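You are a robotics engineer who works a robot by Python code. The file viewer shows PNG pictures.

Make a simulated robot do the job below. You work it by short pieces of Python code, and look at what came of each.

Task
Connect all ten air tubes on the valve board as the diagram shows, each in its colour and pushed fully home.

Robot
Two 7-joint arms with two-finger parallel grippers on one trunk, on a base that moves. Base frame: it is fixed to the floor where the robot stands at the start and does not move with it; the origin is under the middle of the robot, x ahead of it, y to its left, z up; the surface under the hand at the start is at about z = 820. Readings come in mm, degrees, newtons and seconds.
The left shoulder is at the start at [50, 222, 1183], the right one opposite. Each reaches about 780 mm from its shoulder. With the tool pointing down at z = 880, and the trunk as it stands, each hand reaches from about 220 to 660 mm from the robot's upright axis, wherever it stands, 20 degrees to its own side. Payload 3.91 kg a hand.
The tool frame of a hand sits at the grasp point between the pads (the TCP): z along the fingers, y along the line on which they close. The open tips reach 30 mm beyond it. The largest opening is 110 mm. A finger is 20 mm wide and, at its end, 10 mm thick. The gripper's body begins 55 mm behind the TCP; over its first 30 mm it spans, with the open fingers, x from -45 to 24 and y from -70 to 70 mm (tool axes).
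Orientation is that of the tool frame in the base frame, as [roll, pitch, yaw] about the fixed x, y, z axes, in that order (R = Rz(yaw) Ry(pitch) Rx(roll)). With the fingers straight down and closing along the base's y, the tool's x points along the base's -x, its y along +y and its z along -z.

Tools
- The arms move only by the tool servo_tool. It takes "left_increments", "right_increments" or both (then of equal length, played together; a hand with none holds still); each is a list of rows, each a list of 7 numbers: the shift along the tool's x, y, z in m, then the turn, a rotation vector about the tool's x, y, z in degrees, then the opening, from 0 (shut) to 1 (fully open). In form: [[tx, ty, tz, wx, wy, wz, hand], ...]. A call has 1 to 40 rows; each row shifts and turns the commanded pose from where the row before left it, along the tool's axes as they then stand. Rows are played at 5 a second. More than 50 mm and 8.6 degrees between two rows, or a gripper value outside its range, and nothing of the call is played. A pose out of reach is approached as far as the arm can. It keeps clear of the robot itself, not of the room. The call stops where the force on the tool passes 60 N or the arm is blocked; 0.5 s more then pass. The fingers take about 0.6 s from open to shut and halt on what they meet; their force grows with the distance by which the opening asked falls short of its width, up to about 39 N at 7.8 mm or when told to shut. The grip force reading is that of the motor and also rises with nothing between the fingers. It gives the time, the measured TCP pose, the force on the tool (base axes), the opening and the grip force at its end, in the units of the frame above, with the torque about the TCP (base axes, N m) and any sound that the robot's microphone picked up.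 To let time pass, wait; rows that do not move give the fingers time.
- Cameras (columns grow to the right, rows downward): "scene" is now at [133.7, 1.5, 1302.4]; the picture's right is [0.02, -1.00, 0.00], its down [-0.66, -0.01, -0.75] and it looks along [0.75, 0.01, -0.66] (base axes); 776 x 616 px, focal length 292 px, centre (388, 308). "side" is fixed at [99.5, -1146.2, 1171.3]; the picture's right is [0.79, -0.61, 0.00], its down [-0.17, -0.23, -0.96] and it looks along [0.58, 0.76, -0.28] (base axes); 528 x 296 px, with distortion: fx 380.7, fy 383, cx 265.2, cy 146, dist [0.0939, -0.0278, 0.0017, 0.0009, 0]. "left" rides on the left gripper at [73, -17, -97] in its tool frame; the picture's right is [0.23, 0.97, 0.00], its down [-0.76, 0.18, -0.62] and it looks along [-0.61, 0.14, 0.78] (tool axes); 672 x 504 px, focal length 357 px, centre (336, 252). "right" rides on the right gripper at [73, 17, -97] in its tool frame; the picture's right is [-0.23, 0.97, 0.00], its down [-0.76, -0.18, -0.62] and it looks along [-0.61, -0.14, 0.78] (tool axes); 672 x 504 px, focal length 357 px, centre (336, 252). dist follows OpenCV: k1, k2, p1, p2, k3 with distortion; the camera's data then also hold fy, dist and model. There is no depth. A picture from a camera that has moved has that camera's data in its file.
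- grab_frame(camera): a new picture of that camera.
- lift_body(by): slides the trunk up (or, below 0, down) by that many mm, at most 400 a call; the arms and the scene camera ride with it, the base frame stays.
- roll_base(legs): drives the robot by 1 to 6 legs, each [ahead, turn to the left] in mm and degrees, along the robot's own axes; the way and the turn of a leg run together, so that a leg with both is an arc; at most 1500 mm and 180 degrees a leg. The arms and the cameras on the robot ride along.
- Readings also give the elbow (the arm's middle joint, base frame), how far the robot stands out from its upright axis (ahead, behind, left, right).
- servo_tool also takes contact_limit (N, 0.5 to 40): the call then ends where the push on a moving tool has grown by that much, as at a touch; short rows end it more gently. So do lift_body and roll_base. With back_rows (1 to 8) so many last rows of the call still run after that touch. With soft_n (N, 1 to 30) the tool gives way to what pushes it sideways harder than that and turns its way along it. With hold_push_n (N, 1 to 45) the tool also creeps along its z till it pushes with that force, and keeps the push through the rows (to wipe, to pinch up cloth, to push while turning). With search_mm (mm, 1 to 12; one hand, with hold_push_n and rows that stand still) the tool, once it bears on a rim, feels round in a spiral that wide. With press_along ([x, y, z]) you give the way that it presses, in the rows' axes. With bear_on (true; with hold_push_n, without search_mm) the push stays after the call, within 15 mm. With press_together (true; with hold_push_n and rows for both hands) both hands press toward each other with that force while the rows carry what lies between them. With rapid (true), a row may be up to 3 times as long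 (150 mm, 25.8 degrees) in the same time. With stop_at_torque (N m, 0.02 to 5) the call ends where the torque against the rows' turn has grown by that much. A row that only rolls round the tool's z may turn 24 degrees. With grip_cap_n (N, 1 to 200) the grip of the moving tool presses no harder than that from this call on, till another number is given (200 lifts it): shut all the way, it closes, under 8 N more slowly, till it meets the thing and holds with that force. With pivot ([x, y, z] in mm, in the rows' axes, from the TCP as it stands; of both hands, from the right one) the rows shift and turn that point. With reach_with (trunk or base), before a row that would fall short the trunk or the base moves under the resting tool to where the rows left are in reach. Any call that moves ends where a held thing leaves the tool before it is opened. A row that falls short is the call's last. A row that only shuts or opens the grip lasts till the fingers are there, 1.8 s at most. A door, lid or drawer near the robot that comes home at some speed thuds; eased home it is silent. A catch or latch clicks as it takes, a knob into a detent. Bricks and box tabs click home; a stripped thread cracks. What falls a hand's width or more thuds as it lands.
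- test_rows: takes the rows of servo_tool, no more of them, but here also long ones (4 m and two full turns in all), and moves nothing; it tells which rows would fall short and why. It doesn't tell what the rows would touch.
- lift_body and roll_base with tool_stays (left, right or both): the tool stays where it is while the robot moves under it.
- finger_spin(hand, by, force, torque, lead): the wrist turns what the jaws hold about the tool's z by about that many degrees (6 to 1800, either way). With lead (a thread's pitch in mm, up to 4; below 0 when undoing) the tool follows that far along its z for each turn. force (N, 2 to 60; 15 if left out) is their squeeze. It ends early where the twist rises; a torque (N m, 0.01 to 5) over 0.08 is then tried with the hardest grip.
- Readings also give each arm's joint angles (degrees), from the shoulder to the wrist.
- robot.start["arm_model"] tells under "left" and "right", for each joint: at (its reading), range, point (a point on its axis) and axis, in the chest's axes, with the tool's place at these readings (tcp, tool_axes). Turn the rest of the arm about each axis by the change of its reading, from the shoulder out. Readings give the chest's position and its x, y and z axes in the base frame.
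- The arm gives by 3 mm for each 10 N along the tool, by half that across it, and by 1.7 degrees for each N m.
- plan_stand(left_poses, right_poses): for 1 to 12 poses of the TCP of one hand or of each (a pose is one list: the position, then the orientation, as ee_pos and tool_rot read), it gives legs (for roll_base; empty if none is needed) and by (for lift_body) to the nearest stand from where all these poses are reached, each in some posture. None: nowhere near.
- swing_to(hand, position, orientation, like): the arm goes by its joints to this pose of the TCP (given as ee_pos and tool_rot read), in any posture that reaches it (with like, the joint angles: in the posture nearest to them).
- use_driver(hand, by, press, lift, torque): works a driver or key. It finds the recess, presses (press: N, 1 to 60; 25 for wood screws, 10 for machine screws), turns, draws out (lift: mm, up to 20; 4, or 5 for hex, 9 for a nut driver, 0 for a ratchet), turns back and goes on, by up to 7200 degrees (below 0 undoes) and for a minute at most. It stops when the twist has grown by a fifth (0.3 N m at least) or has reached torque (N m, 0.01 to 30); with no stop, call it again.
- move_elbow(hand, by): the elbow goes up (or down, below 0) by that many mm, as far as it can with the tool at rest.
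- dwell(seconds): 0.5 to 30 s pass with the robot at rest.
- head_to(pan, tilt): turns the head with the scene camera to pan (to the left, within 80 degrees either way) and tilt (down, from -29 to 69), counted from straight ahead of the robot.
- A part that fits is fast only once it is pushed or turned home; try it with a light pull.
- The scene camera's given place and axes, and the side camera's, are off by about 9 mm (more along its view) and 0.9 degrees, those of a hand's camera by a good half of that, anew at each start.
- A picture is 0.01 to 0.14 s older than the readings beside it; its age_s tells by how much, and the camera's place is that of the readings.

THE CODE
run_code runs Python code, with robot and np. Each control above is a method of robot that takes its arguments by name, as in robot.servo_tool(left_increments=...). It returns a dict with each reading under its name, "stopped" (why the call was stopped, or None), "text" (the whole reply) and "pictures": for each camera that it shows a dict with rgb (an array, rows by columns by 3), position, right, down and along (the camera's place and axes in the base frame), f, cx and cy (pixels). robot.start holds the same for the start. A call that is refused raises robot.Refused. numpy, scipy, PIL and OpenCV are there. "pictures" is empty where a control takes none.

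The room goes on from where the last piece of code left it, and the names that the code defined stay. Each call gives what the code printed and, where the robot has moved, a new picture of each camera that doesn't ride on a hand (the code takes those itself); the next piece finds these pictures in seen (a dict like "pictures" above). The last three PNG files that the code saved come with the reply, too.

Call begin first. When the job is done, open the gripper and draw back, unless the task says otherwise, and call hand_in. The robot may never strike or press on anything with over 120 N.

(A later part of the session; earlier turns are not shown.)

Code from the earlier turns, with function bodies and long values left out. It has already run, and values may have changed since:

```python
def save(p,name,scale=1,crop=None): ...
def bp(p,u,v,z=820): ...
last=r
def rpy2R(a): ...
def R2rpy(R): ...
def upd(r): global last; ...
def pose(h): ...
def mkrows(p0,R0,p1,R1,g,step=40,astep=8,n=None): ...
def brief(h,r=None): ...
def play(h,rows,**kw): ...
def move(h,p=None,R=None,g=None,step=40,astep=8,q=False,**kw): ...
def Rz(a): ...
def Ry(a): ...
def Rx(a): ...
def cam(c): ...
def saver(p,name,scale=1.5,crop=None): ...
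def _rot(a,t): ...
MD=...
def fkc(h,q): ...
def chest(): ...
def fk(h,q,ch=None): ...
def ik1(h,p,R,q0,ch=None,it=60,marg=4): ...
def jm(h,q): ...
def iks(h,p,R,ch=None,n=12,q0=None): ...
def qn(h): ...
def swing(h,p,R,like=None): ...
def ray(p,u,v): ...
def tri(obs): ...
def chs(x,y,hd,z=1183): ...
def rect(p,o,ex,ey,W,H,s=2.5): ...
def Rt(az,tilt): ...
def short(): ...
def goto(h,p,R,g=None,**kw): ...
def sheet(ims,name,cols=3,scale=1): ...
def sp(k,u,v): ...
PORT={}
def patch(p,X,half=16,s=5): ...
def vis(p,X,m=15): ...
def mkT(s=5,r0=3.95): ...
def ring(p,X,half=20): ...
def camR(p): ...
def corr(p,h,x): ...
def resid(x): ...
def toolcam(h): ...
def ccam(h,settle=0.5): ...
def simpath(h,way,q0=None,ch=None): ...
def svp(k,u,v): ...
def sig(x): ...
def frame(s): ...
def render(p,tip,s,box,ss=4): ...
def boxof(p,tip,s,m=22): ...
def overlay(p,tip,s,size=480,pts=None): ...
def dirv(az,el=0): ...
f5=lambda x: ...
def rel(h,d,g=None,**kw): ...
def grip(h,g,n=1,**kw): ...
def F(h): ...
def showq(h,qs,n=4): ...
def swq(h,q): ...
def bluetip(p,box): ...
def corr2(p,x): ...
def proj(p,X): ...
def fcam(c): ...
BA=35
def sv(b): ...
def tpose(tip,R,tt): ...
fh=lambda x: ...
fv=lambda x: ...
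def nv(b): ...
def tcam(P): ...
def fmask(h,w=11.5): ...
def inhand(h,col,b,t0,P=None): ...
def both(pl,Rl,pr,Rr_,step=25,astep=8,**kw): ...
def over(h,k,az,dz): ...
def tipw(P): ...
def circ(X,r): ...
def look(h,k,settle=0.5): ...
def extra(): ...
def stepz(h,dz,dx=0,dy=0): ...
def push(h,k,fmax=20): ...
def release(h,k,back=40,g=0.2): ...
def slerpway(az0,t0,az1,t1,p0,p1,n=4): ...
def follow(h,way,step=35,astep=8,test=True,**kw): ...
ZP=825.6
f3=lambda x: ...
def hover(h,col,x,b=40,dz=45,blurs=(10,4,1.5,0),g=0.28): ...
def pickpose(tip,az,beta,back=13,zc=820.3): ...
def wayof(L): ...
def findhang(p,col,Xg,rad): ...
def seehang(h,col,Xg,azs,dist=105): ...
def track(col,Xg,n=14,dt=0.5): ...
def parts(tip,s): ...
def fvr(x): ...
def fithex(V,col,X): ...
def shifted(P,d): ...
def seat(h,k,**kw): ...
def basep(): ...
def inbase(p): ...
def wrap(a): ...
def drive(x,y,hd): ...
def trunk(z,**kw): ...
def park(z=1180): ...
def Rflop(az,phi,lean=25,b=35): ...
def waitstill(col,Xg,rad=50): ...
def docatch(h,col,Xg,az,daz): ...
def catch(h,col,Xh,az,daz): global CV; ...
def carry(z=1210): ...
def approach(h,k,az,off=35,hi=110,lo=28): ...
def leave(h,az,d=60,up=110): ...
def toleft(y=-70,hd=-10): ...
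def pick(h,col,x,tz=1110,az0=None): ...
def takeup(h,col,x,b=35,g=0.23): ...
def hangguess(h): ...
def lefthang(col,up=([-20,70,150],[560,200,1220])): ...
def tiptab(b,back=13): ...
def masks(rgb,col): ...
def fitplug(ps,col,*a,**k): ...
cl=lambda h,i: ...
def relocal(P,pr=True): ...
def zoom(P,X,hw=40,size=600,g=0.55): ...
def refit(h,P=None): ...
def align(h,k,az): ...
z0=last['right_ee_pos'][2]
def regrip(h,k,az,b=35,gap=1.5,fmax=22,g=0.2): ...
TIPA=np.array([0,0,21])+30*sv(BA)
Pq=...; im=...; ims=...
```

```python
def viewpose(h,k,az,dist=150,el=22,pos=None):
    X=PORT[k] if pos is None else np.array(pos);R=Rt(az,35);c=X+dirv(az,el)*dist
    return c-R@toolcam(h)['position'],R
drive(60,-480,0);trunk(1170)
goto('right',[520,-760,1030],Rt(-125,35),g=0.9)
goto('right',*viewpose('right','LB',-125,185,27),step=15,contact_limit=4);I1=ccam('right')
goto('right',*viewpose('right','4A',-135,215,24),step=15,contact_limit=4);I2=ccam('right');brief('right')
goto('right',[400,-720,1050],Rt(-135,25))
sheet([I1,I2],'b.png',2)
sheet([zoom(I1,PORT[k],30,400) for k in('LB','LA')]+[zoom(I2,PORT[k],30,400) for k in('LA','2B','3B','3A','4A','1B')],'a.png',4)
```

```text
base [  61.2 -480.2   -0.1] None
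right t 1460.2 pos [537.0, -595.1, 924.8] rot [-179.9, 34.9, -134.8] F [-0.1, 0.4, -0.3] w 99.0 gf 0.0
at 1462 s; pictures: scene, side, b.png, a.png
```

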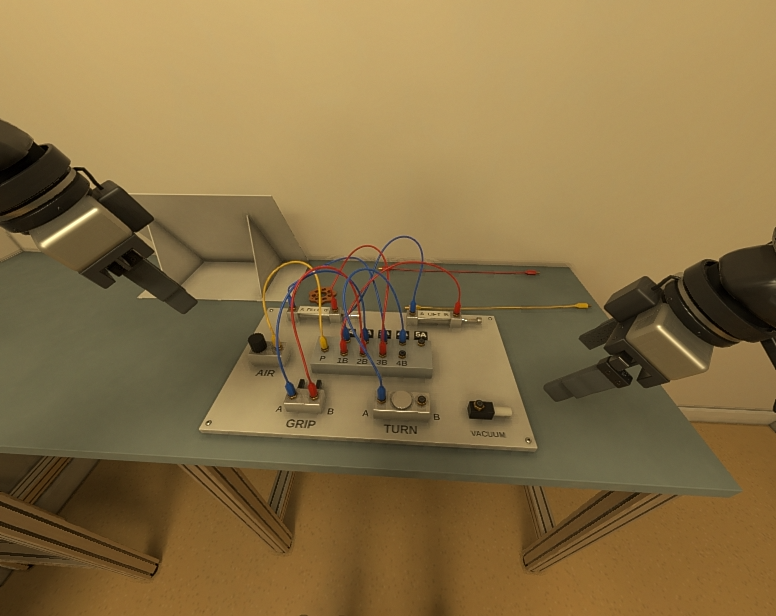

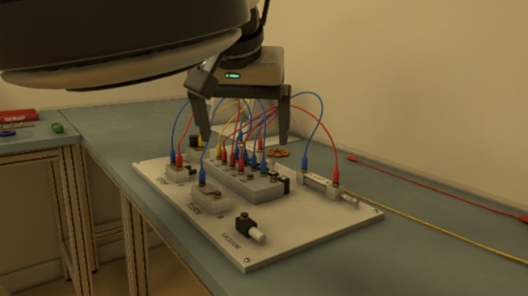

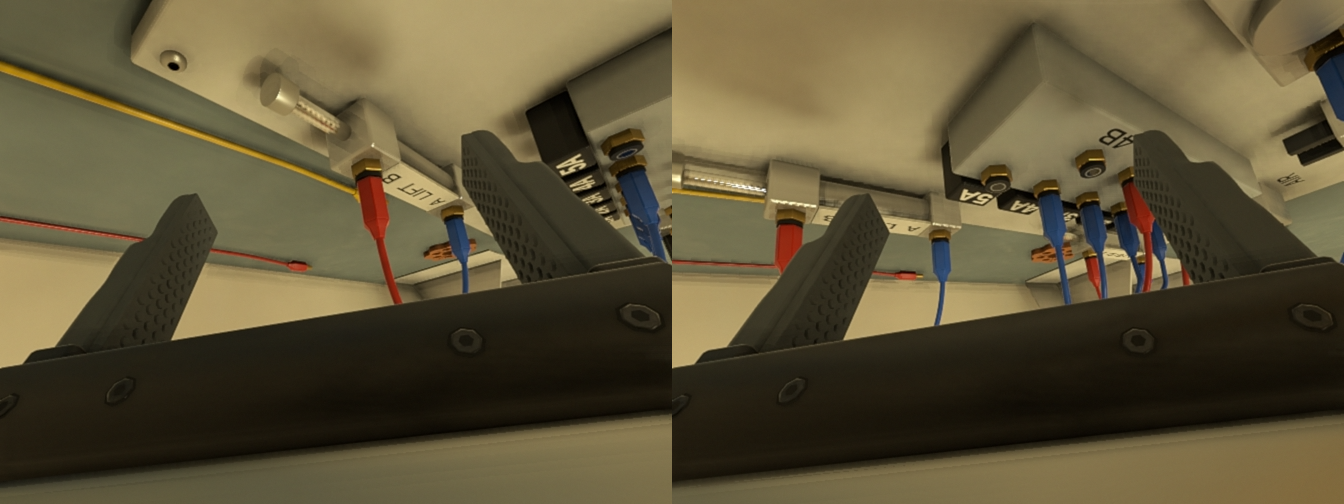

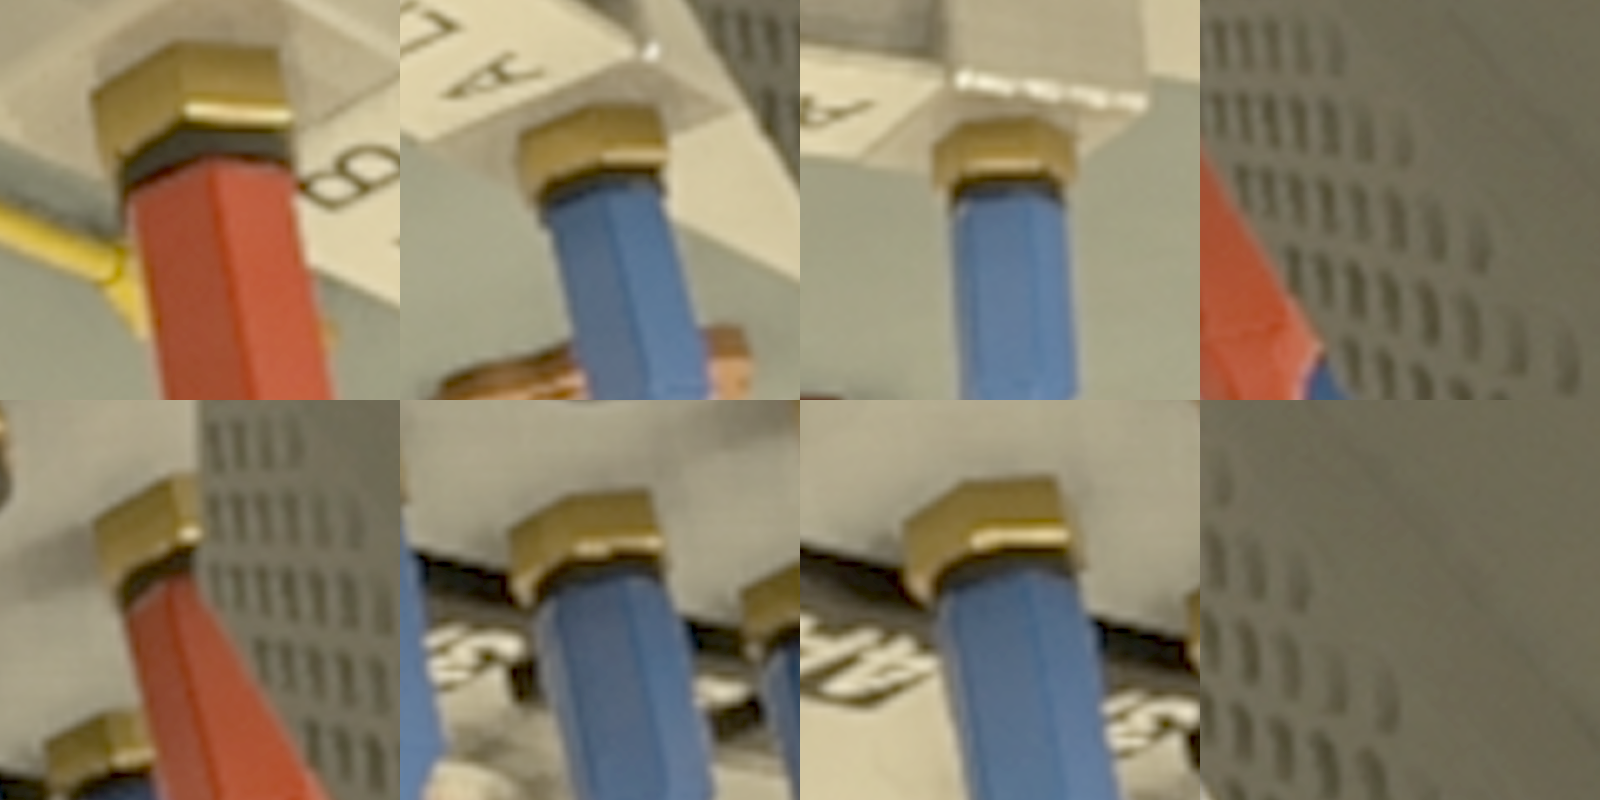

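```python
park(1170);trunk(1210);drive(100,-690,22);upd(robot.head_to(pan=-25,tilt=40));trunk(1130)
print(pose('left')[0],pose('right')[0])
way=[(np.array([650,-870,1050]),Rt(-160,30)),(np.array([850,-860,930]),Rt(-183,35))]
print(simpath('right',way+[(np.array([925,-860,845]),Rt(-183,42))]))
grip('right',0)
if follow('right',way):
    P=ccam('right');saver(P,'a.png',2)
```

```text
base [  98.1 -691.1   22.3] None
[ 352.9 -337.3 1127.7] [ 528.  -762.3 1129. ]
(array([ 74.32,  23.02, -82.04,   7.81,  75.16, -34.83,  16.31]), np.float64(5.8), np.float64(0.002))
at 1482 s; pictures: scene, side, a.png
```

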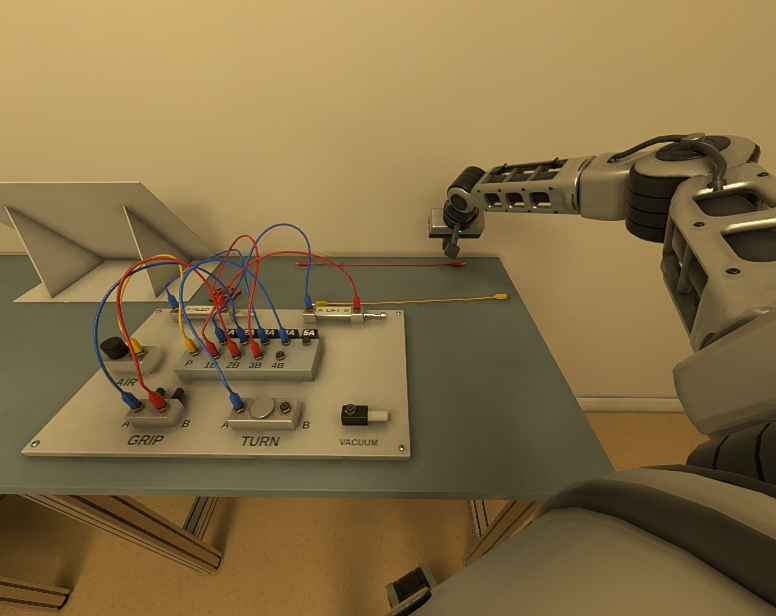

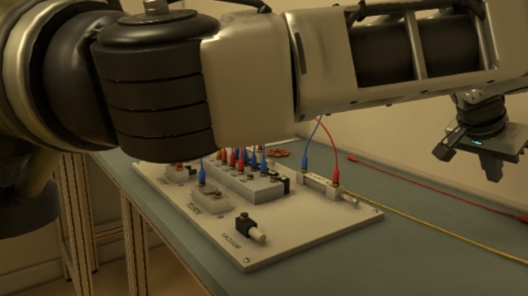

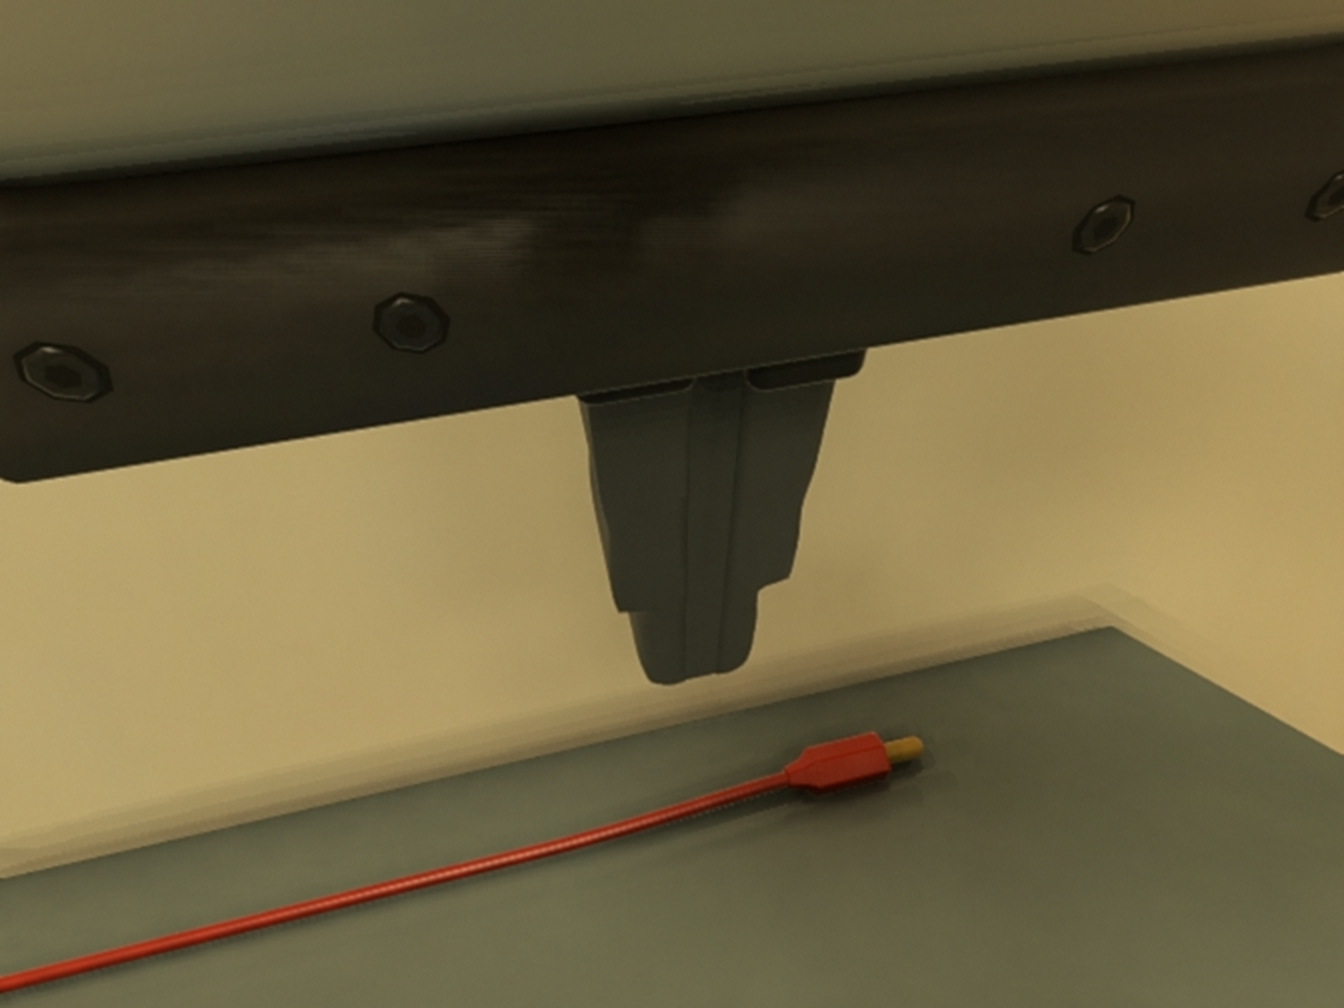

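```python
import inspect
print(pose('right'),pose('left'),basep())
P=ccam('right'); save(P,'a.png') if False else None
```

```text
(array([ 849.2, -861.5,  930.5]), array([[-0.82,  0.05,  0.57],
       [ 0.04,  1.  , -0.03],
       [-0.58,  0.  , -0.82]])) (array([ 353. , -337.3, 1127.3]), array([[-0.89,  0.38,  0.24],
       [ 0.37,  0.92, -0.1 ],
       [-0.26, -0.  , -0.97]])) (np.float64(99.0), np.float64(-692.9), np.float64(22.28975930256052))
at 1483 s; pictures: scene, side
```

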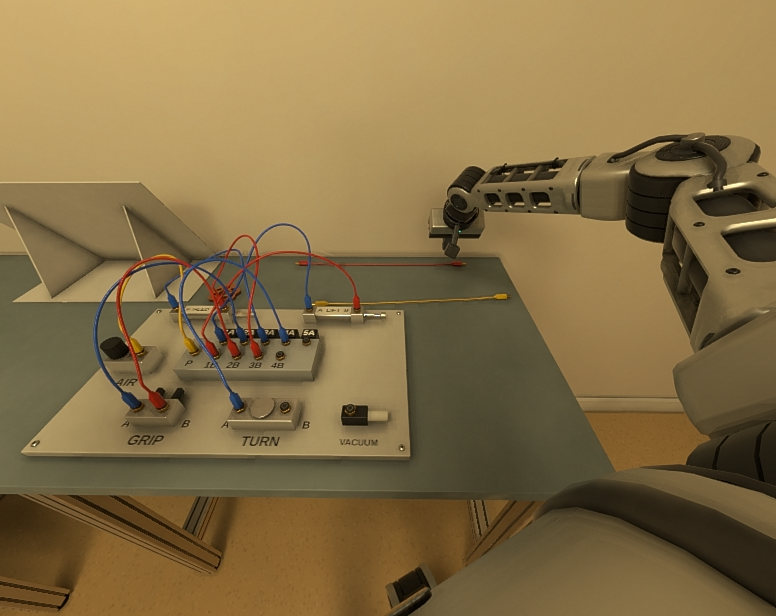

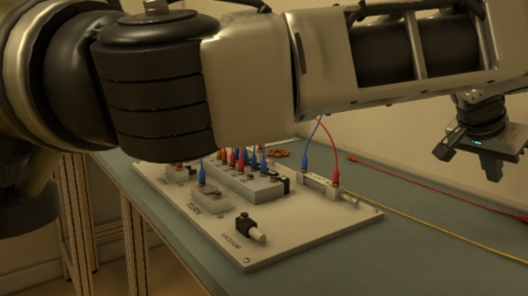

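```python
print(TIPA,BA)
from PIL import Image
Image.fromarray(P['rgb'].astype(np.uint8)).resize((1344,1008),Image.BICUBIC).save('a.png')
print(last['text'])
```

```text
[17.21  0.   45.57] 35
time: 1482.8
left_ee_pos: [353.1, -337.3, 1127.3]
left_tool_rot: [-179.9, 15.2, 157.4]
left_contact_force: [0.2, 0.6, -0.1]
left_mean force: [-0.24, 0.12, -0.13]
left_moment: [0.0, -0.02, 0.0]
left_gripper_width: 20.5
left_grip_force: 0.1
left_joint angles: [118.7, 64.5, -85.4, 117.0, 112.8, -95.9, 12.2]
left_elbow: [77.8, -176.5, 1200.2]
right_ee_pos: [849.2, -861.6, 930.6]
right_tool_rot: [179.8, 35.1, 177.2]
right_contact_force: [0.8, -1.0, 0.5]
right_mean force: [0.0, -0.14, -0.3]
right_moment: [0.0, -0.02, 0.01]
right_gripper_width: 0.0
right_grip_force: 29.3
right_joint angles: [101.5, 49.3, -120.3, 65.9, 78.4, -48.1, 51.5]
right_elbow: [498.4, -996.8, 1158.3]
trunk travel left (down, up): [-371.0, 111.0]
robot x, y, heading: [100.0, -692.1, 22.4]
stands out: [656.0, 293.0, 545.0, 505.0]
chest position: [99.0, -692.9, 1129.8]
chest axes: [[0.9253, 0.3793, 0.0], [-0.3793, 0.9253, 0.0], [0.0, 0.0, 1.0]]
head pan, tilt: [-25.0, 40.1]
stops so far: 1
at 1483 s; pictures: a.png
```

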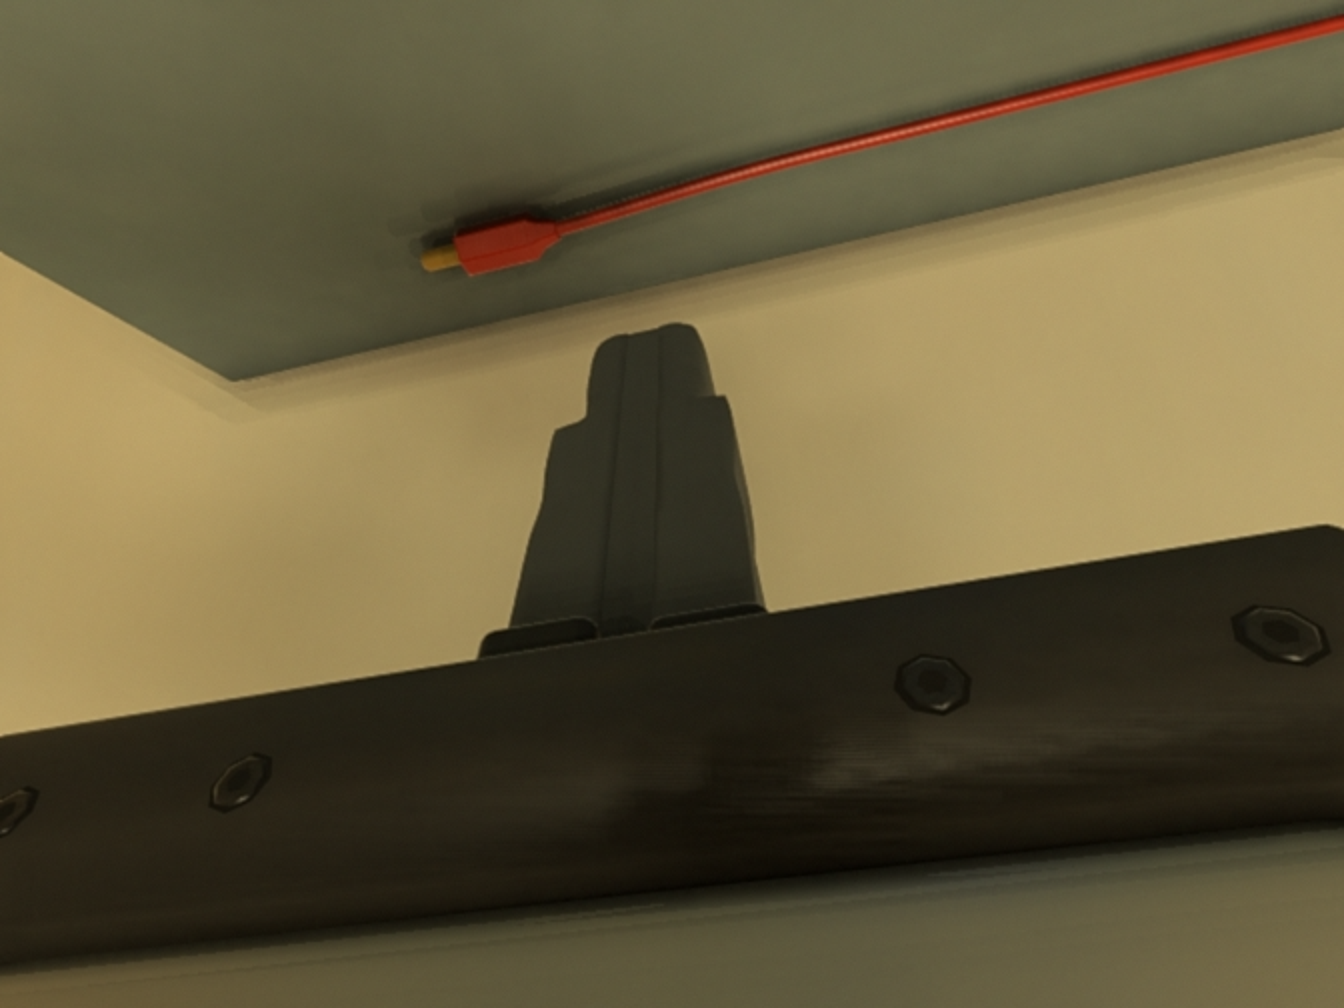

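```python
P=ccam('right',0)
for u,v in [(420,262),(560,229),(700,188),(900,136),(1200,62)]: print('tube',bp(P,u/2,v/2,822))
for u,v in [(235,381),(600,298),(900,230),(1300,138)]: print('edge',bp(P,u/2,v/2,819.5))
x,sc=fitplug([P],'red',f3,[910,-940,-93],[4,4,6],blurs=(10,4,1.5,0));print(x,sc)
for z in (1130,1080,1040):
    ch=None
    print(z)
def lowc(c,R): return np.array(c,float)-R@[10,0,30]
for tl in (30,42,50):
    R=Rt(-183,tl);p=lowc([935,-860,820.5],R);print(tl,p,simpath('right',[(p+[0,0,40],R),(p,R)]))
```

```text
tube [ 914.17 -938.32  822.  ]
tube [ 916.87 -893.06  822.  ]
tube [ 916.16 -849.41  822.  ]
tube [ 917.77 -792.53  822.  ]
tube [ 921.42 -715.03  822.  ]
edge [  952.82 -1041.82   819.5 ]
edge [ 960.2 -894.7  819.5]
edge [ 965.67 -788.47  819.5 ]
edge [ 971.35 -663.96  819.5 ]
[ 910.22 -934.73  -91.97] 0.48
1130
1080
1040
30 [ 928.67 -859.67  851.48] (array([ 76.92,  21.33, -97.84,   3.  ,  98.92, -48.51,   8.4 ]), np.float64(1.0), np.float64(0.148))
42 [ 922.37 -859.34  849.49] (array([ 77.06,  28.98, -98.98,  20.58,  81.15, -34.76,  28.3 ]), np.float64(18.6), np.float64(0.0))
50 [ 918.47 -859.13  847.44] (array([  77.73,   36.37, -105.32,   37.44,   58.6 ,  -28.39,   56.96]), np.float64(31.1), np.float64(0.0))
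at 1483 s; pictures: none, as the robot has not moved
```

```python
trunk(1065,tool_stays='both');brief('right');brief('left')
R=Rt(-183,32);p=lowc([931,-862,820.5],R)
print(p,simpath('right',[(p+[-30,0,50],R),(p+[0,0,20],R),(p,R),(p+[-100,0,0],R)]))
print(simpath('right',[(p+[-30,0,50],R),(p+[0,0,20],R),(p,R)]))
goto('right',p+[-30,0,45],R,step=15)
goto('right',p+[0,0,16],R,step=8,contact_limit=4);brief('right')
P=ccam('right');print('corner',P['tp']+P['tR']@[10,0,30])
Image.fromarray(P['rgb'].astype(np.uint8)).resize((1008,756),Image.BICUBIC).save('a.png')
```

```text
right t 1484.5 pos [850.0, -862.2, 931.2] rot [179.9, 35.1, 177.2] F [-0.4, 0.0, 0.5] w 0.0 gf 29.5 
left t 1484.5 pos [353.1, -337.6, 1128.0] rot [-179.9, 15.2, 157.4] F [0.1, 0.0, 0.0] w 20.5 gf 0.1 
[ 923.59 -861.61  851.24] (array([ 85.09,  21.01, -79.38,   3.  ,  76.5 , -61.51,   8.71]), np.float64(1.0), np.float64(0.263))
(array([ 84.27,  22.08, -91.92,   4.  ,  89.23, -53.05,   8.9 ]), np.float64(2.0), np.float64(0.057))
right ['right hand out of reach, approached as far as the arm can: row 5 (row 5: the arm is stretched; short by 4.0 mm and 0.0 degrees)']
right t 1487.5 pos [916.2, -861.5, 874.7] rot [-179.7, 32.2, 177.1] F [0.0, -0.7, -0.3] w 0.0 gf 29.4 
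corner [ 922.66 -862.29  844.32]
at 1488 s; pictures: scene, side, a.png
```

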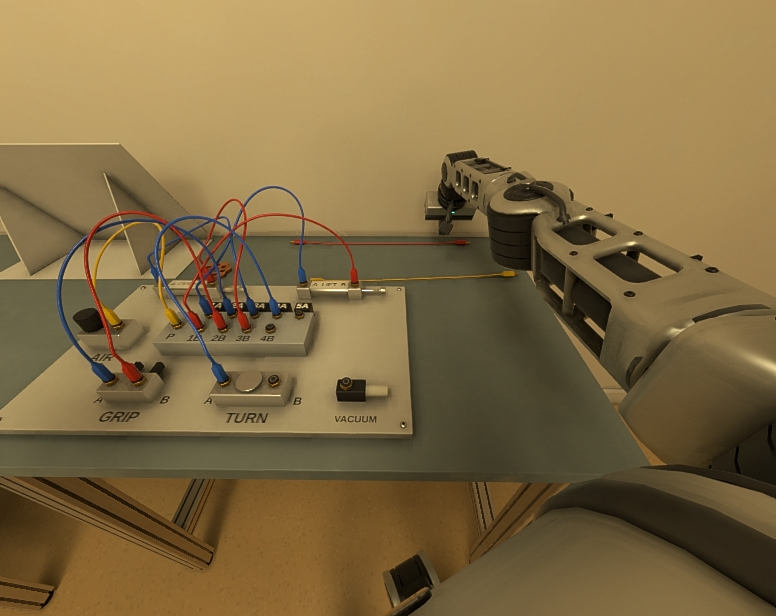

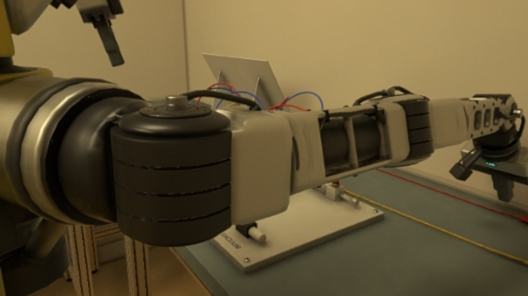

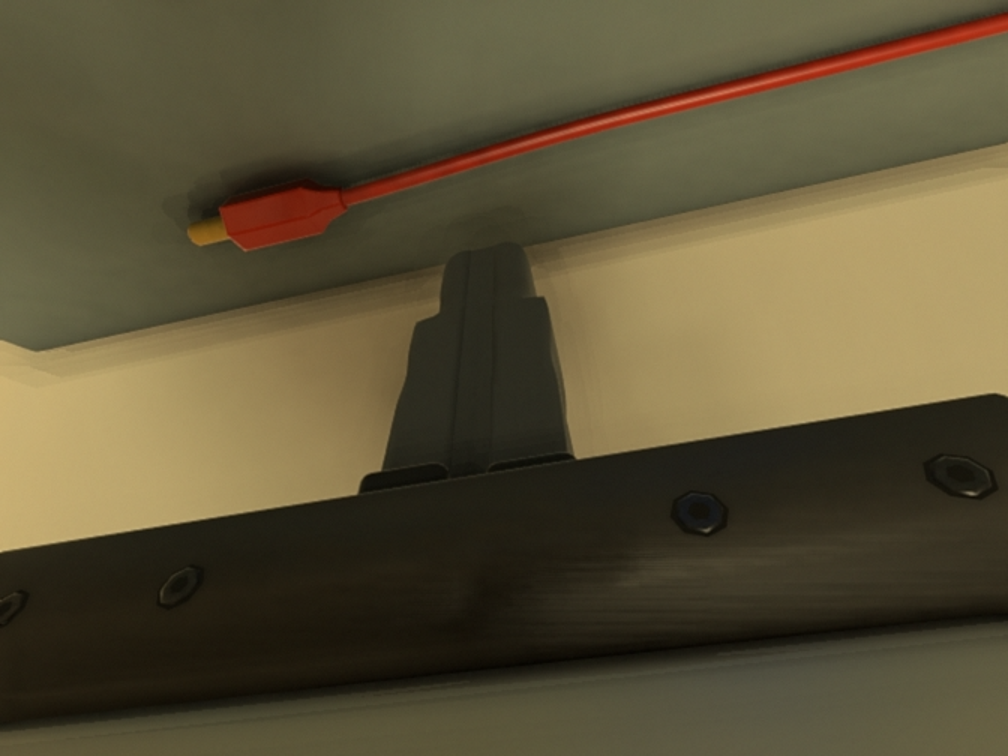

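```python
print(last['right_elbow'],qn('right'))
R=Rt(-183,39);goto('right',lowc([905,-862,860],R),R,step=10)
trunk(1040,tool_stays='both');print(last['right_elbow'])
p=lowc([929,-862,820.5],R)
print(simpath('right',[(p+[0,0,14],R),(p,R)]))
goto('right',p+[0,0,14],R,step=8,contact_limit=4);brief('right')
P=ccam('right');print('corner',P['tp']+P['tR']@[10,0,30],qn('right'),last['right_elbow'])
Image.fromarray(P['rgb'].astype(np.uint8)).resize((1008,756),Image.BICUBIC).save('a.png')
```

```text
[527.5, -866.3, 1049.3] [  88.1   23.6 -106.     7.5  100.3  -54.4   11. ]
[510.0, -963.4, 1081.8]
(array([  91.3 ,   36.13, -108.98,   34.22,   86.57,  -45.49,   31.11]), np.float64(32.2), np.float64(0.0))
right t 1491.9 pos [916.3, -862.1, 864.0] rot [-179.9, 39.2, 177.1] F [-0.2, -0.5, 0.8] w 0.0 gf 29.6 
corner [ 926.72 -862.5   834.16] [  95.4   36.3 -116.6   36.4   91.7  -44.8   32.2] [521.4, -934.4, 1054.0]
at 1492 s; pictures: scene, side, a.png
```

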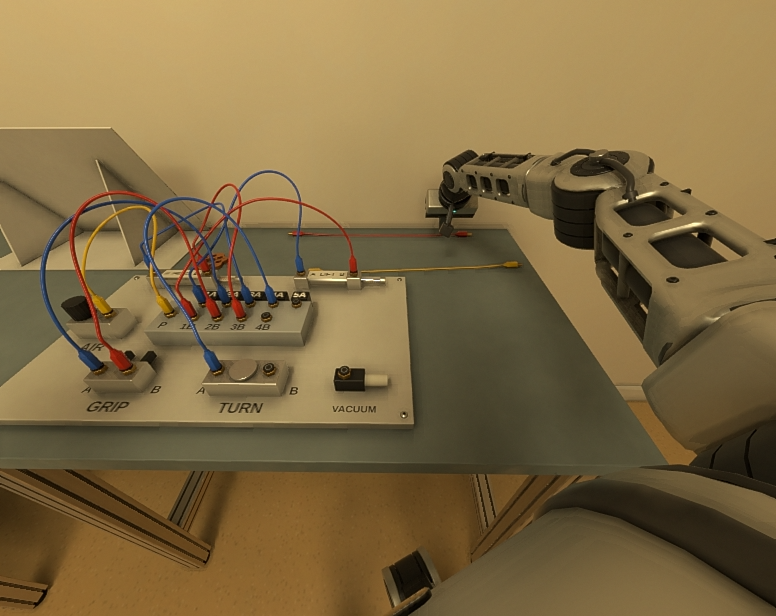

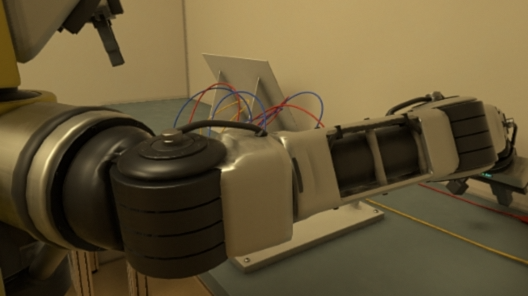

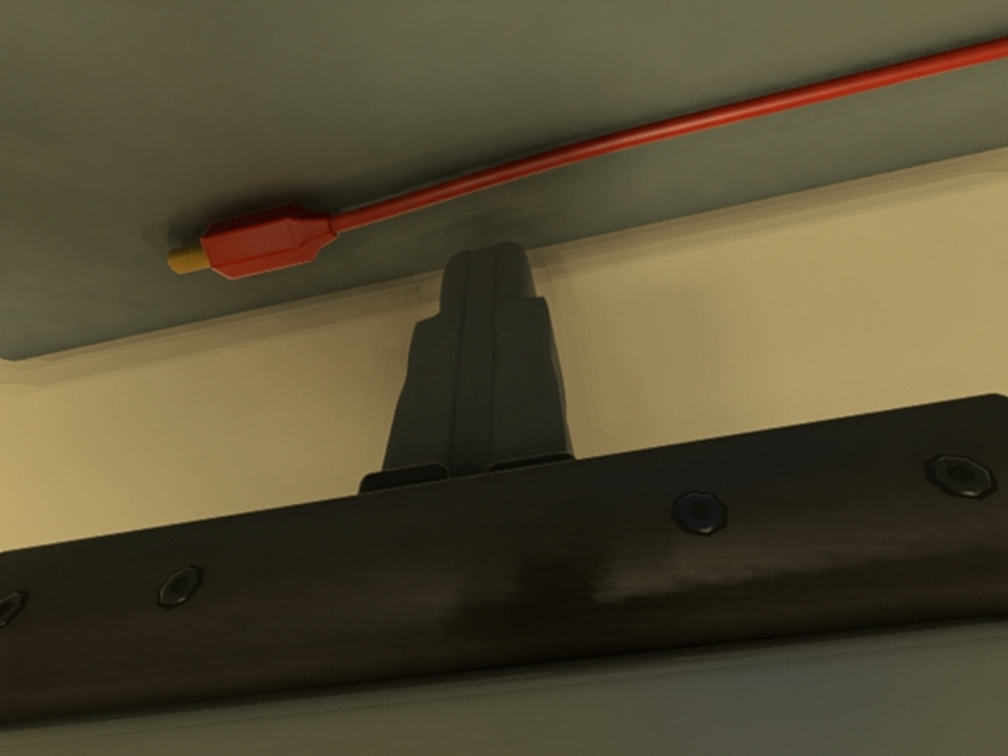

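```python
def pic(P,name='a.png',k=1.5,g=0.8):
    im=(255*(P['rgb']/255.)**g).astype(np.uint8);Image.fromarray(im).resize((int(im.shape[1]*k),int(im.shape[0]*k)),Image.BICUBIC).save(name)
rel('right',[2,0,-8],step=4,contact_limit=3)
r=rel('right',[0,0,-9],step=1,contact_limit=2.5);p,R=pose('right');print('touch',r['stopped'],p+R@[10,0,30])
rel('right',[0,0,0.6]);print(F('right'),pose('right')[0]+R@[10,0,30])
P=ccam('right');pic(P,'a.png')
r=rel('right',[-45,0,0],step=4,contact_limit=4);brief('right');print(pose('right')[0]+R@[10,0,30])
P=ccam('right');pic(P,'b.png')
```

```text
touch stopped in row 9 (right hand): the force on the tool changed by as much as was asked; the commanded pose now lies on the row's line, as far along as the tool got [ 931.84 -861.3   820.11]
[-0.1 -0.6  0. ] [ 931.84 -861.3   820.11]
right t 1499.2 pos [875.5, -860.9, 850.8] rot [-180.0, 39.1, 176.9] F [-0.1, -0.4, -0.6] w 0.0 gf 30.0 
[ 886.64 -861.5   821.21]
at 1500 s; pictures: scene, side, a.png, b.png
```

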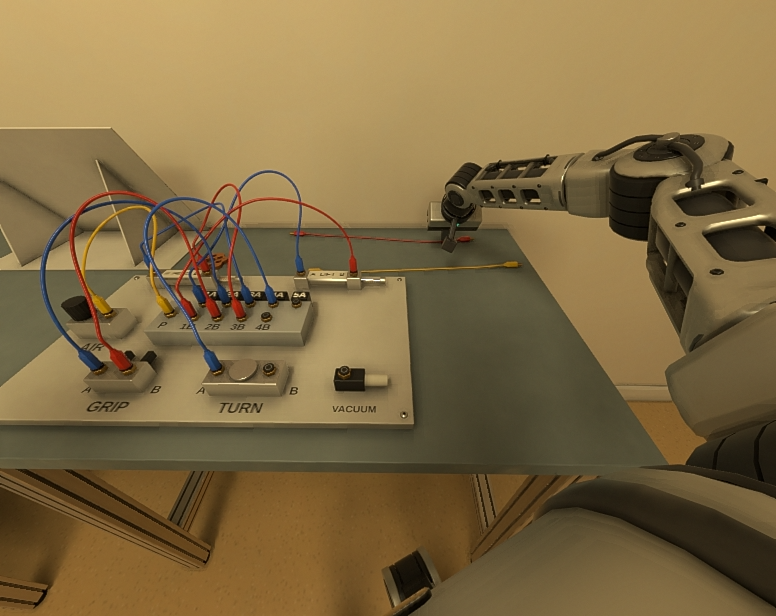

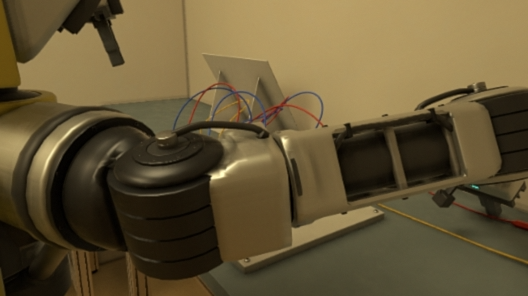

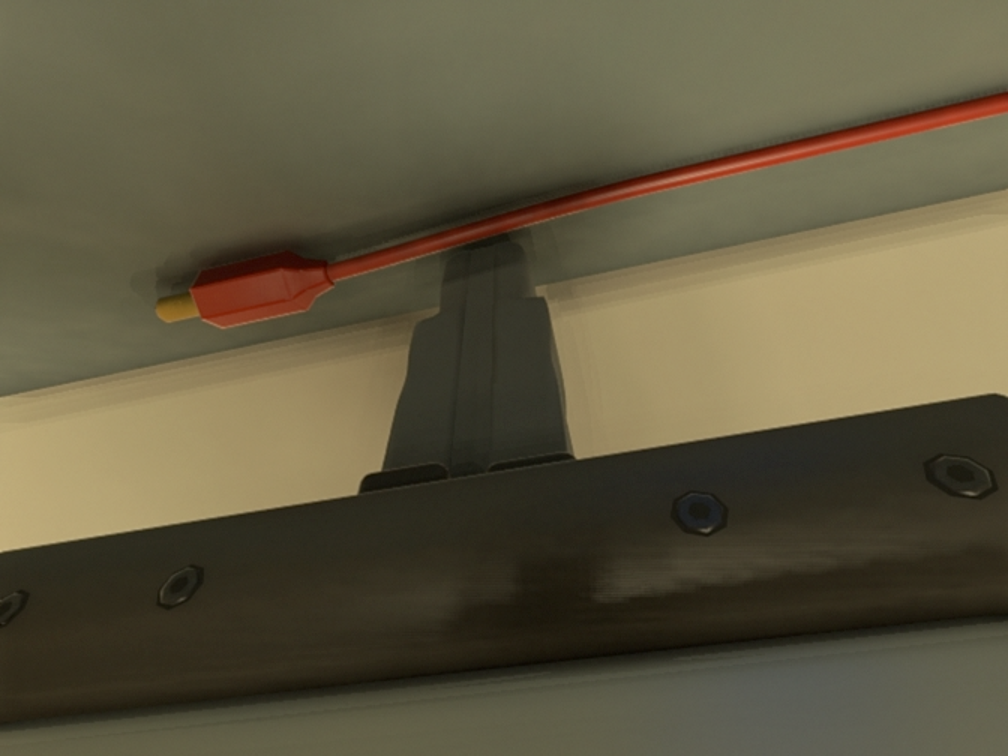

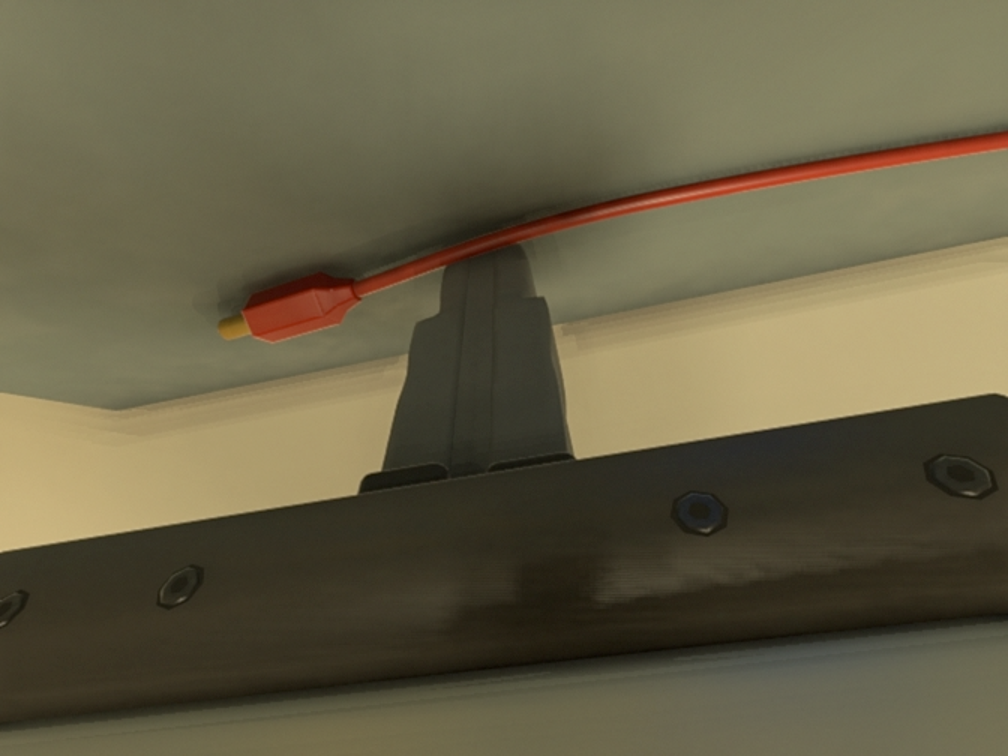

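```python
r=rel('right',[-62,8,-0.5],step=4,contact_limit=4);brief('right');print(pose('right')[0]+R@[10,0,30])
P=ccam('right');pic(P,'a.png')
rel('right',[8,0,1],step=4);rel('right',[8,0,12],step=4);rel('right',[0,0,50],step=10)
P=ccam('right');pic(P,'b.png')
```

```text
right t 1503.3 pos [812.8, -853.2, 851.1] rot [-180.0, 39.1, 176.9] F [0.7, 0.2, -0.1] w 0.0 gf 29.7 
[ 823.94 -853.8   821.51]
at 1508 s; pictures: scene, side, a.png, b.png
```

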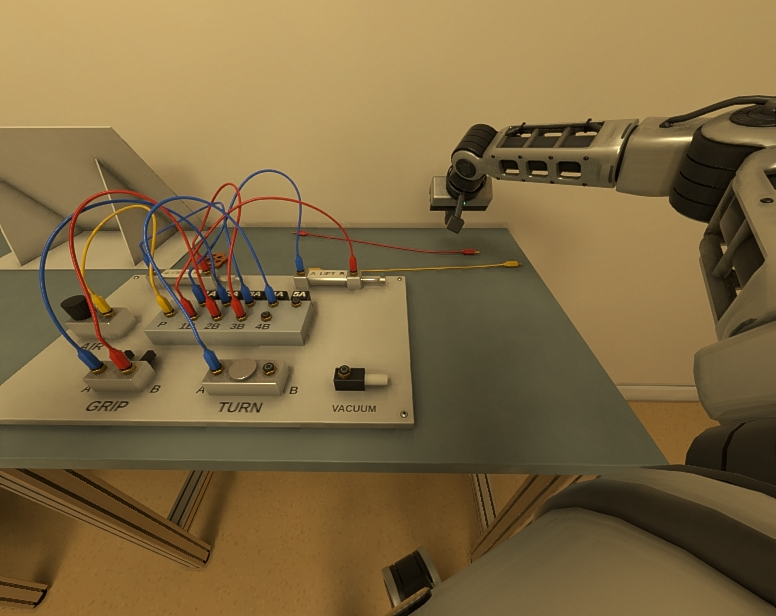

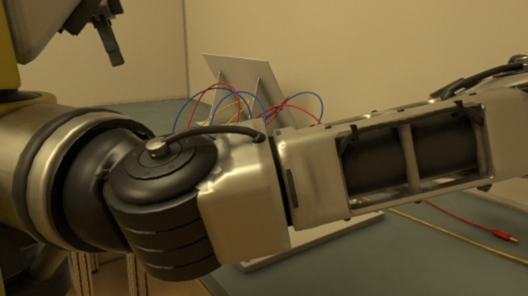

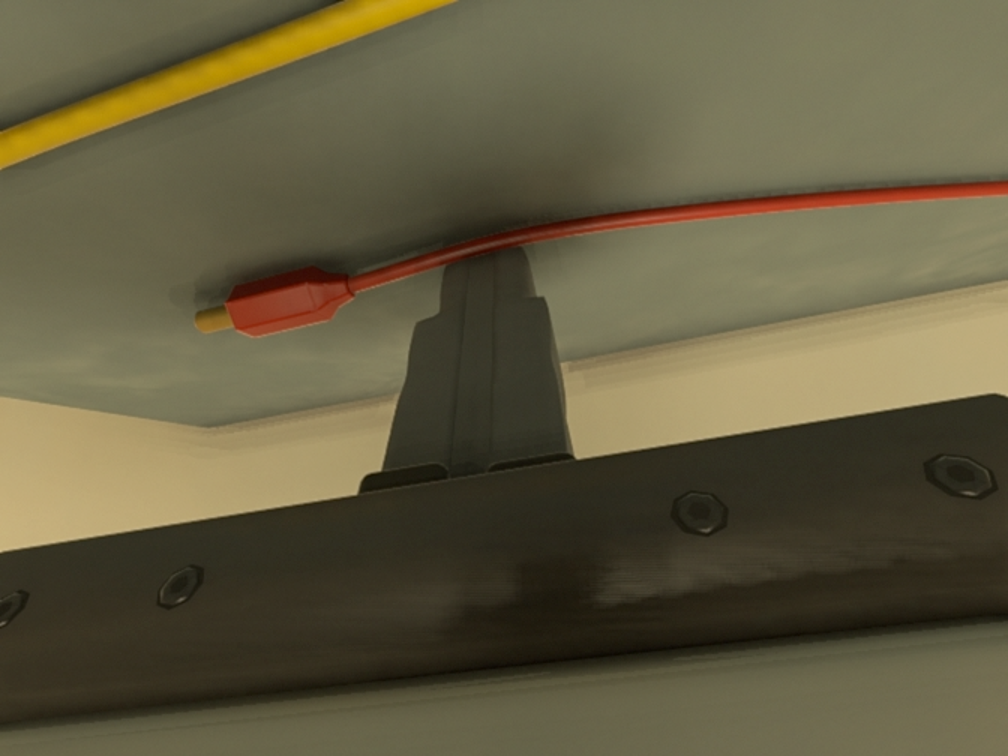

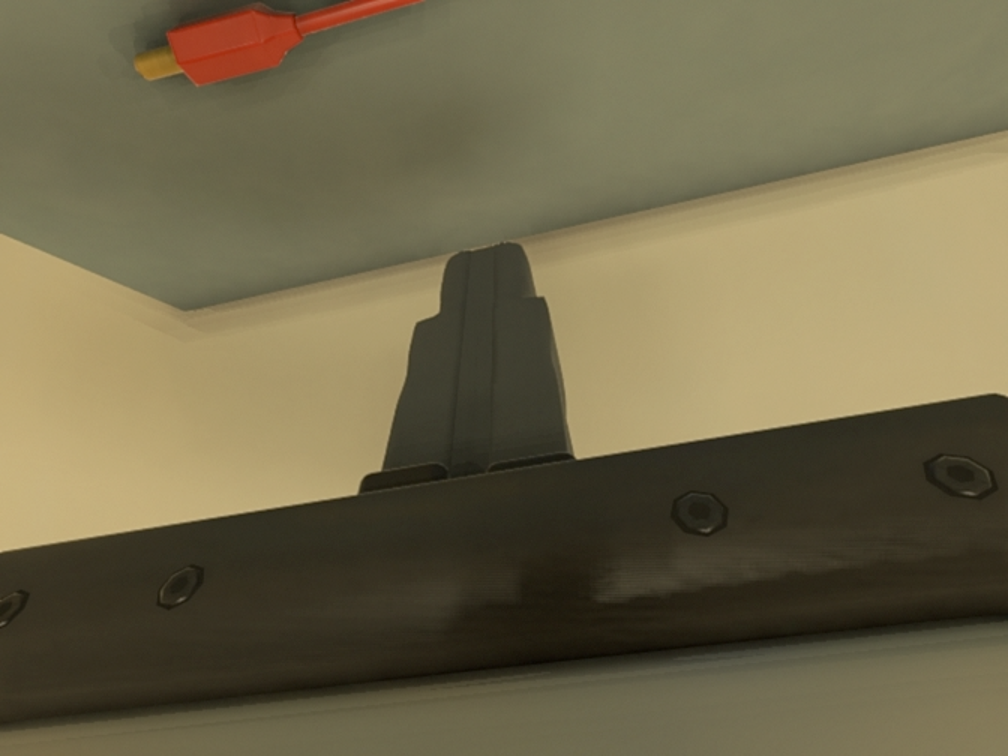

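```python
t=bp(P,137/1.5,65/1.5,ZP);b_=bp(P,295/1.5,27/1.5,ZP);az0=np.degrees(np.arctan2(*(t-b_)[[1,0]]));print(t,az0)
x,sc=fitplug([P],'red',f3,[t[0],t[1],az0],[4,4,6],blurs=(6,3,1.5,0));print(x,sc);XR=x
print(MD['right']['rg'].tolist())
def chof(bx,by,hd,z):
    c,s=np.cos(np.radians(hd)),np.sin(np.radians(hd));return np.array([bx,by,z]),np.array([[c,-s,0],[s,c,0],[0,0,1]])
print(chest())
pp,RR=pickpose([x[0],x[1],0],x[2],35)
for st in [(99,-692,22,1040),(99,-692,22,1130),(99,-692,22,1200),(99,-692,10,1130),(99,-692,35,1130),(80,-600,10,1130),(80,-600,22,1130),(60,-520,0,1130),(99,-692,45,1130)]:
    ch=chof(*st);qs=[q for q in iks('right',pp,RR,ch,n=14) if q[5]<0]
    print(st,[(np.round(q).tolist(),round(jm('right',q).min(),1),np.round(fk('right',q,ch)[2][3]).tolist()) for q in qs[:2]])
```

```text
[ 815.02 -929.21  825.6 ] -95.65097646221761
[ 816.14 -929.19  -94.1 ] 0.47
[[-66.0, 170.0], [-23.0, 147.0], [-147.0, 147.0], [2.0, 144.0], [-164.0, 164.0], [-115.0, 115.0], [-172.0, 172.0]]
(array([  97.8, -691.4, 1038.7]), array([[ 0.93, -0.38,  0.  ],
       [ 0.38,  0.93,  0.  ],
       [ 0.  ,  0.  ,  1.  ]]))
(99, -692, 22, 1040) []
(99, -692, 22, 1130) []
(99, -692, 22, 1200) []
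(99, -692, 10, 1130) []
(99, -692, 35, 1130) []
(80, -600, 10, 1130) []
(80, -600, 22, 1130) []
(60, -520, 0, 1130) []
(99, -692, 45, 1130) [([49.0, 32.0, 14.0, 33.0, -45.0, -102.0, -80.0], np.float64(13.0), [548.0, -784.0, 981.0])]
at 1508 s; pictures: none, as the robot has not moved
```

```python
for az in (-94,-75,-60,-45):
  pp,RR=pickpose([x[0],x[1],0],az,35)
  for st in [(99,-692,22,1100),(99,-692,35,1100),(99,-692,45,1100),(99,-620,35,1100),(99,-560,30,1130)]:
    ch=chof(*st);qs=iks('right',pp,RR,ch,n=10)
    print(az,st,[(np.round(q).astype(int).tolist(),float(round(jm('right',q).min())),np.round(fk('right',q,ch)[2][3]).astype(int).tolist()) for q in qs[:3]])
print(np.round(fk('right',qn('right'))[2]))
```

```text
-94 (99, -692, 22, 1100) []
-94 (99, -692, 35, 1100) []
-94 (99, -692, 45, 1100) [([70, 15, 87, 40, 53, 79, 94], 36.0, [548, -694, 1006]), ([56, 21, 48, 40, -84, -94, -91], 21.0, [541, -733, 959]), ([78, 54, -105, 40, -120, 102, 127], 13.0, [585, -845, 1054])]
-94 (99, -620, 35, 1100) [([68, 20, 62, 22, 75, 86, 96], 20.0, [545, -723, 1004]), ([69, 19, 71, 22, -114, -84, -83], 20.0, [547, -720, 1010])]
-94 (99, -560, 30, 1130) []
-75 (99, -692, 22, 1100) [([78, 23, -98, 33, 43, -94, -66], 21.0, [520, -866, 1036]), ([77, 23, -95, 33, -139, 94, 113], 21.0, [519, -866, 1033]), ([62, -3, 36, 33, -88, -82, -95], 20.0, [479, -776, 976])]
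-75 (99, -692, 35, 1100) [([92, 46, -130, 59, -114, 91, 130], 17.0, [563, -886, 1097]), ([79, -7, 102, 59, 34, 53, 85], 16.0, [497, -665, 1039]), ([41, 24, 2, 59, -39, -102, -97], 13.0, [496, -833, 909])]
-75 (99, -692, 45, 1100) [([46, 7, 54, 71, -83, -78, -116], 30.0, [483, -695, 904]), ([30, 26, 22, 71, -46, -101, -105], 14.0, [494, -807, 881]), ([99, 64, -135, 71, 63, -91, -46], 12.0, [578, -895, 1108])]
-75 (99, -620, 35, 1100) [([40, 18, 28, 64, 122, 88, 69], 27.0, [482, -743, 895]), ([63, -1, 76, 64, 71, 58, 66], 22.0, [495, -632, 970]), ([75, 60, -96, 64, -137, 96, 120], 19.0, [540, -887, 1055])]
-75 (99, -560, 30, 1130) [([86, 8, 126, 54, 1, 39, 97], 21.0, [534, -633, 1096]), ([45, 49, -40, 54, 6, -94, -79], 21.0, [497, -836, 997]), ([92, 14, 142, 54, -28, 41, 111], 5.0, [544, -659, 1124])]
-60 (99, -692, 22, 1100) [([76, 38, -95, 62, 35, -94, -67], 21.0, [513, -943, 1039]), ([59, 35, -60, 62, 9, -99, -80], 16.0, [494, -939, 978]), ([44, 17, -15, 62, 149, 95, 78], 15.0, [458, -877, 909])]
-60 (99, -692, 35, 1100) [([34, 8, 27, 78, 122, 84, 58], 31.0, [442, -782, 867]), ([86, 59, -112, 78, -136, 92, 124], 23.0, [545, -952, 1079]), ([88, -12, 117, 78, 21, 26, 80], 11.0, [484, -641, 1083])]
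-60 (99, -692, 45, 1100) [([29, 10, 42, 87, -58, -81, -129], 33.0, [446, -749, 853]), ([55, 77, -75, 87, 35, -97, -59], 18.0, [545, -965, 1055]), ([103, 74, -135, 87, -132, 89, 130], 12.0, [559, -944, 1107])]
-60 (99, -620, 35, 1100) [([35, 7, 41, 81, 121, 73, 48], 30.0, [444, -711, 868]), ([30, 62, -33, 81, 12, -98, -81], 17.0, [489, -932, 978]), ([66, -9, 85, 81, -97, -38, -141], 14.0, [476, -597, 979])]
-60 (99, -560, 30, 1130) [([59, 67, -81, 73, 29, -83, -69], 32.0, [489, -898, 1063]), ([75, 66, -103, 73, -144, 79, 117], 20.0, [499, -891, 1089]), ([78, -3, 108, 73, 54, 20, 51], 20.0, [507, -587, 1060])]
-45 (99, -692, 22, 1100) [([97, 41, -132, 79, 48, -76, -57], 15.0, [514, -965, 1116]), ([33, 20, -9, 79, 152, 87, 64], 12.0, [423, -906, 875]), ([99, 40, -137, 79, -130, 74, 125], 10.0, [515, -958, 1125])]
-45 (99, -692, 35, 1100) [([52, 69, -69, 92, 23, -91, -72], 24.0, [506, -1010, 1030]), ([99, -8, 131, 92, 114, -5, -32], 15.0, [493, -653, 1134]), ([102, -6, 135, 92, -78, 9, 157], 12.0, [499, -663, 1147])]
-45 (99, -692, 45, 1100) [([-6, 76, -9, 99, 20, -92, -73], 23.0, [503, -1009, 1023]), ([-45, 118, -5, 99, 49, -68, -39], 21.0, [557, -921, 1182]), ([107, 85, -136, 99, 34, -84, -58], 11.0, [530, -993, 1098])]
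-45 (99, -620, 35, 1100) [([22, 12, 37, 93, 142, 73, 36], 22.0, [411, -761, 839]), ([44, -6, 64, 93, 126, 52, 13], 17.0, [434, -641, 891]), ([103, 77, -134, 93, 34, -76, -61], 13.0, [499, -961, 1105])]
-45 (99, -560, 30, 1130) [([79, -4, 111, 85, -48, -15, 142], 19.0, [506, -582, 1068]), ([48, -5, 72, 85, 128, 42, 6], 18.0, [447, -610, 936]), ([71, -6, 101, 85, 125, 22, -20], 17.0, [491, -578, 1029])]
[[  204.  -818.  1039.]
 [  228.  -878.  1039.]
 [  301.  -926.  1058.]
 [  482. -1024.  1098.]
 [  564.  -977.  1089.]
 [  708.  -848.  1061.]
 [  743.  -850.  1018.]]
at 1508 s; pictures: none, as the robot has not moved
```

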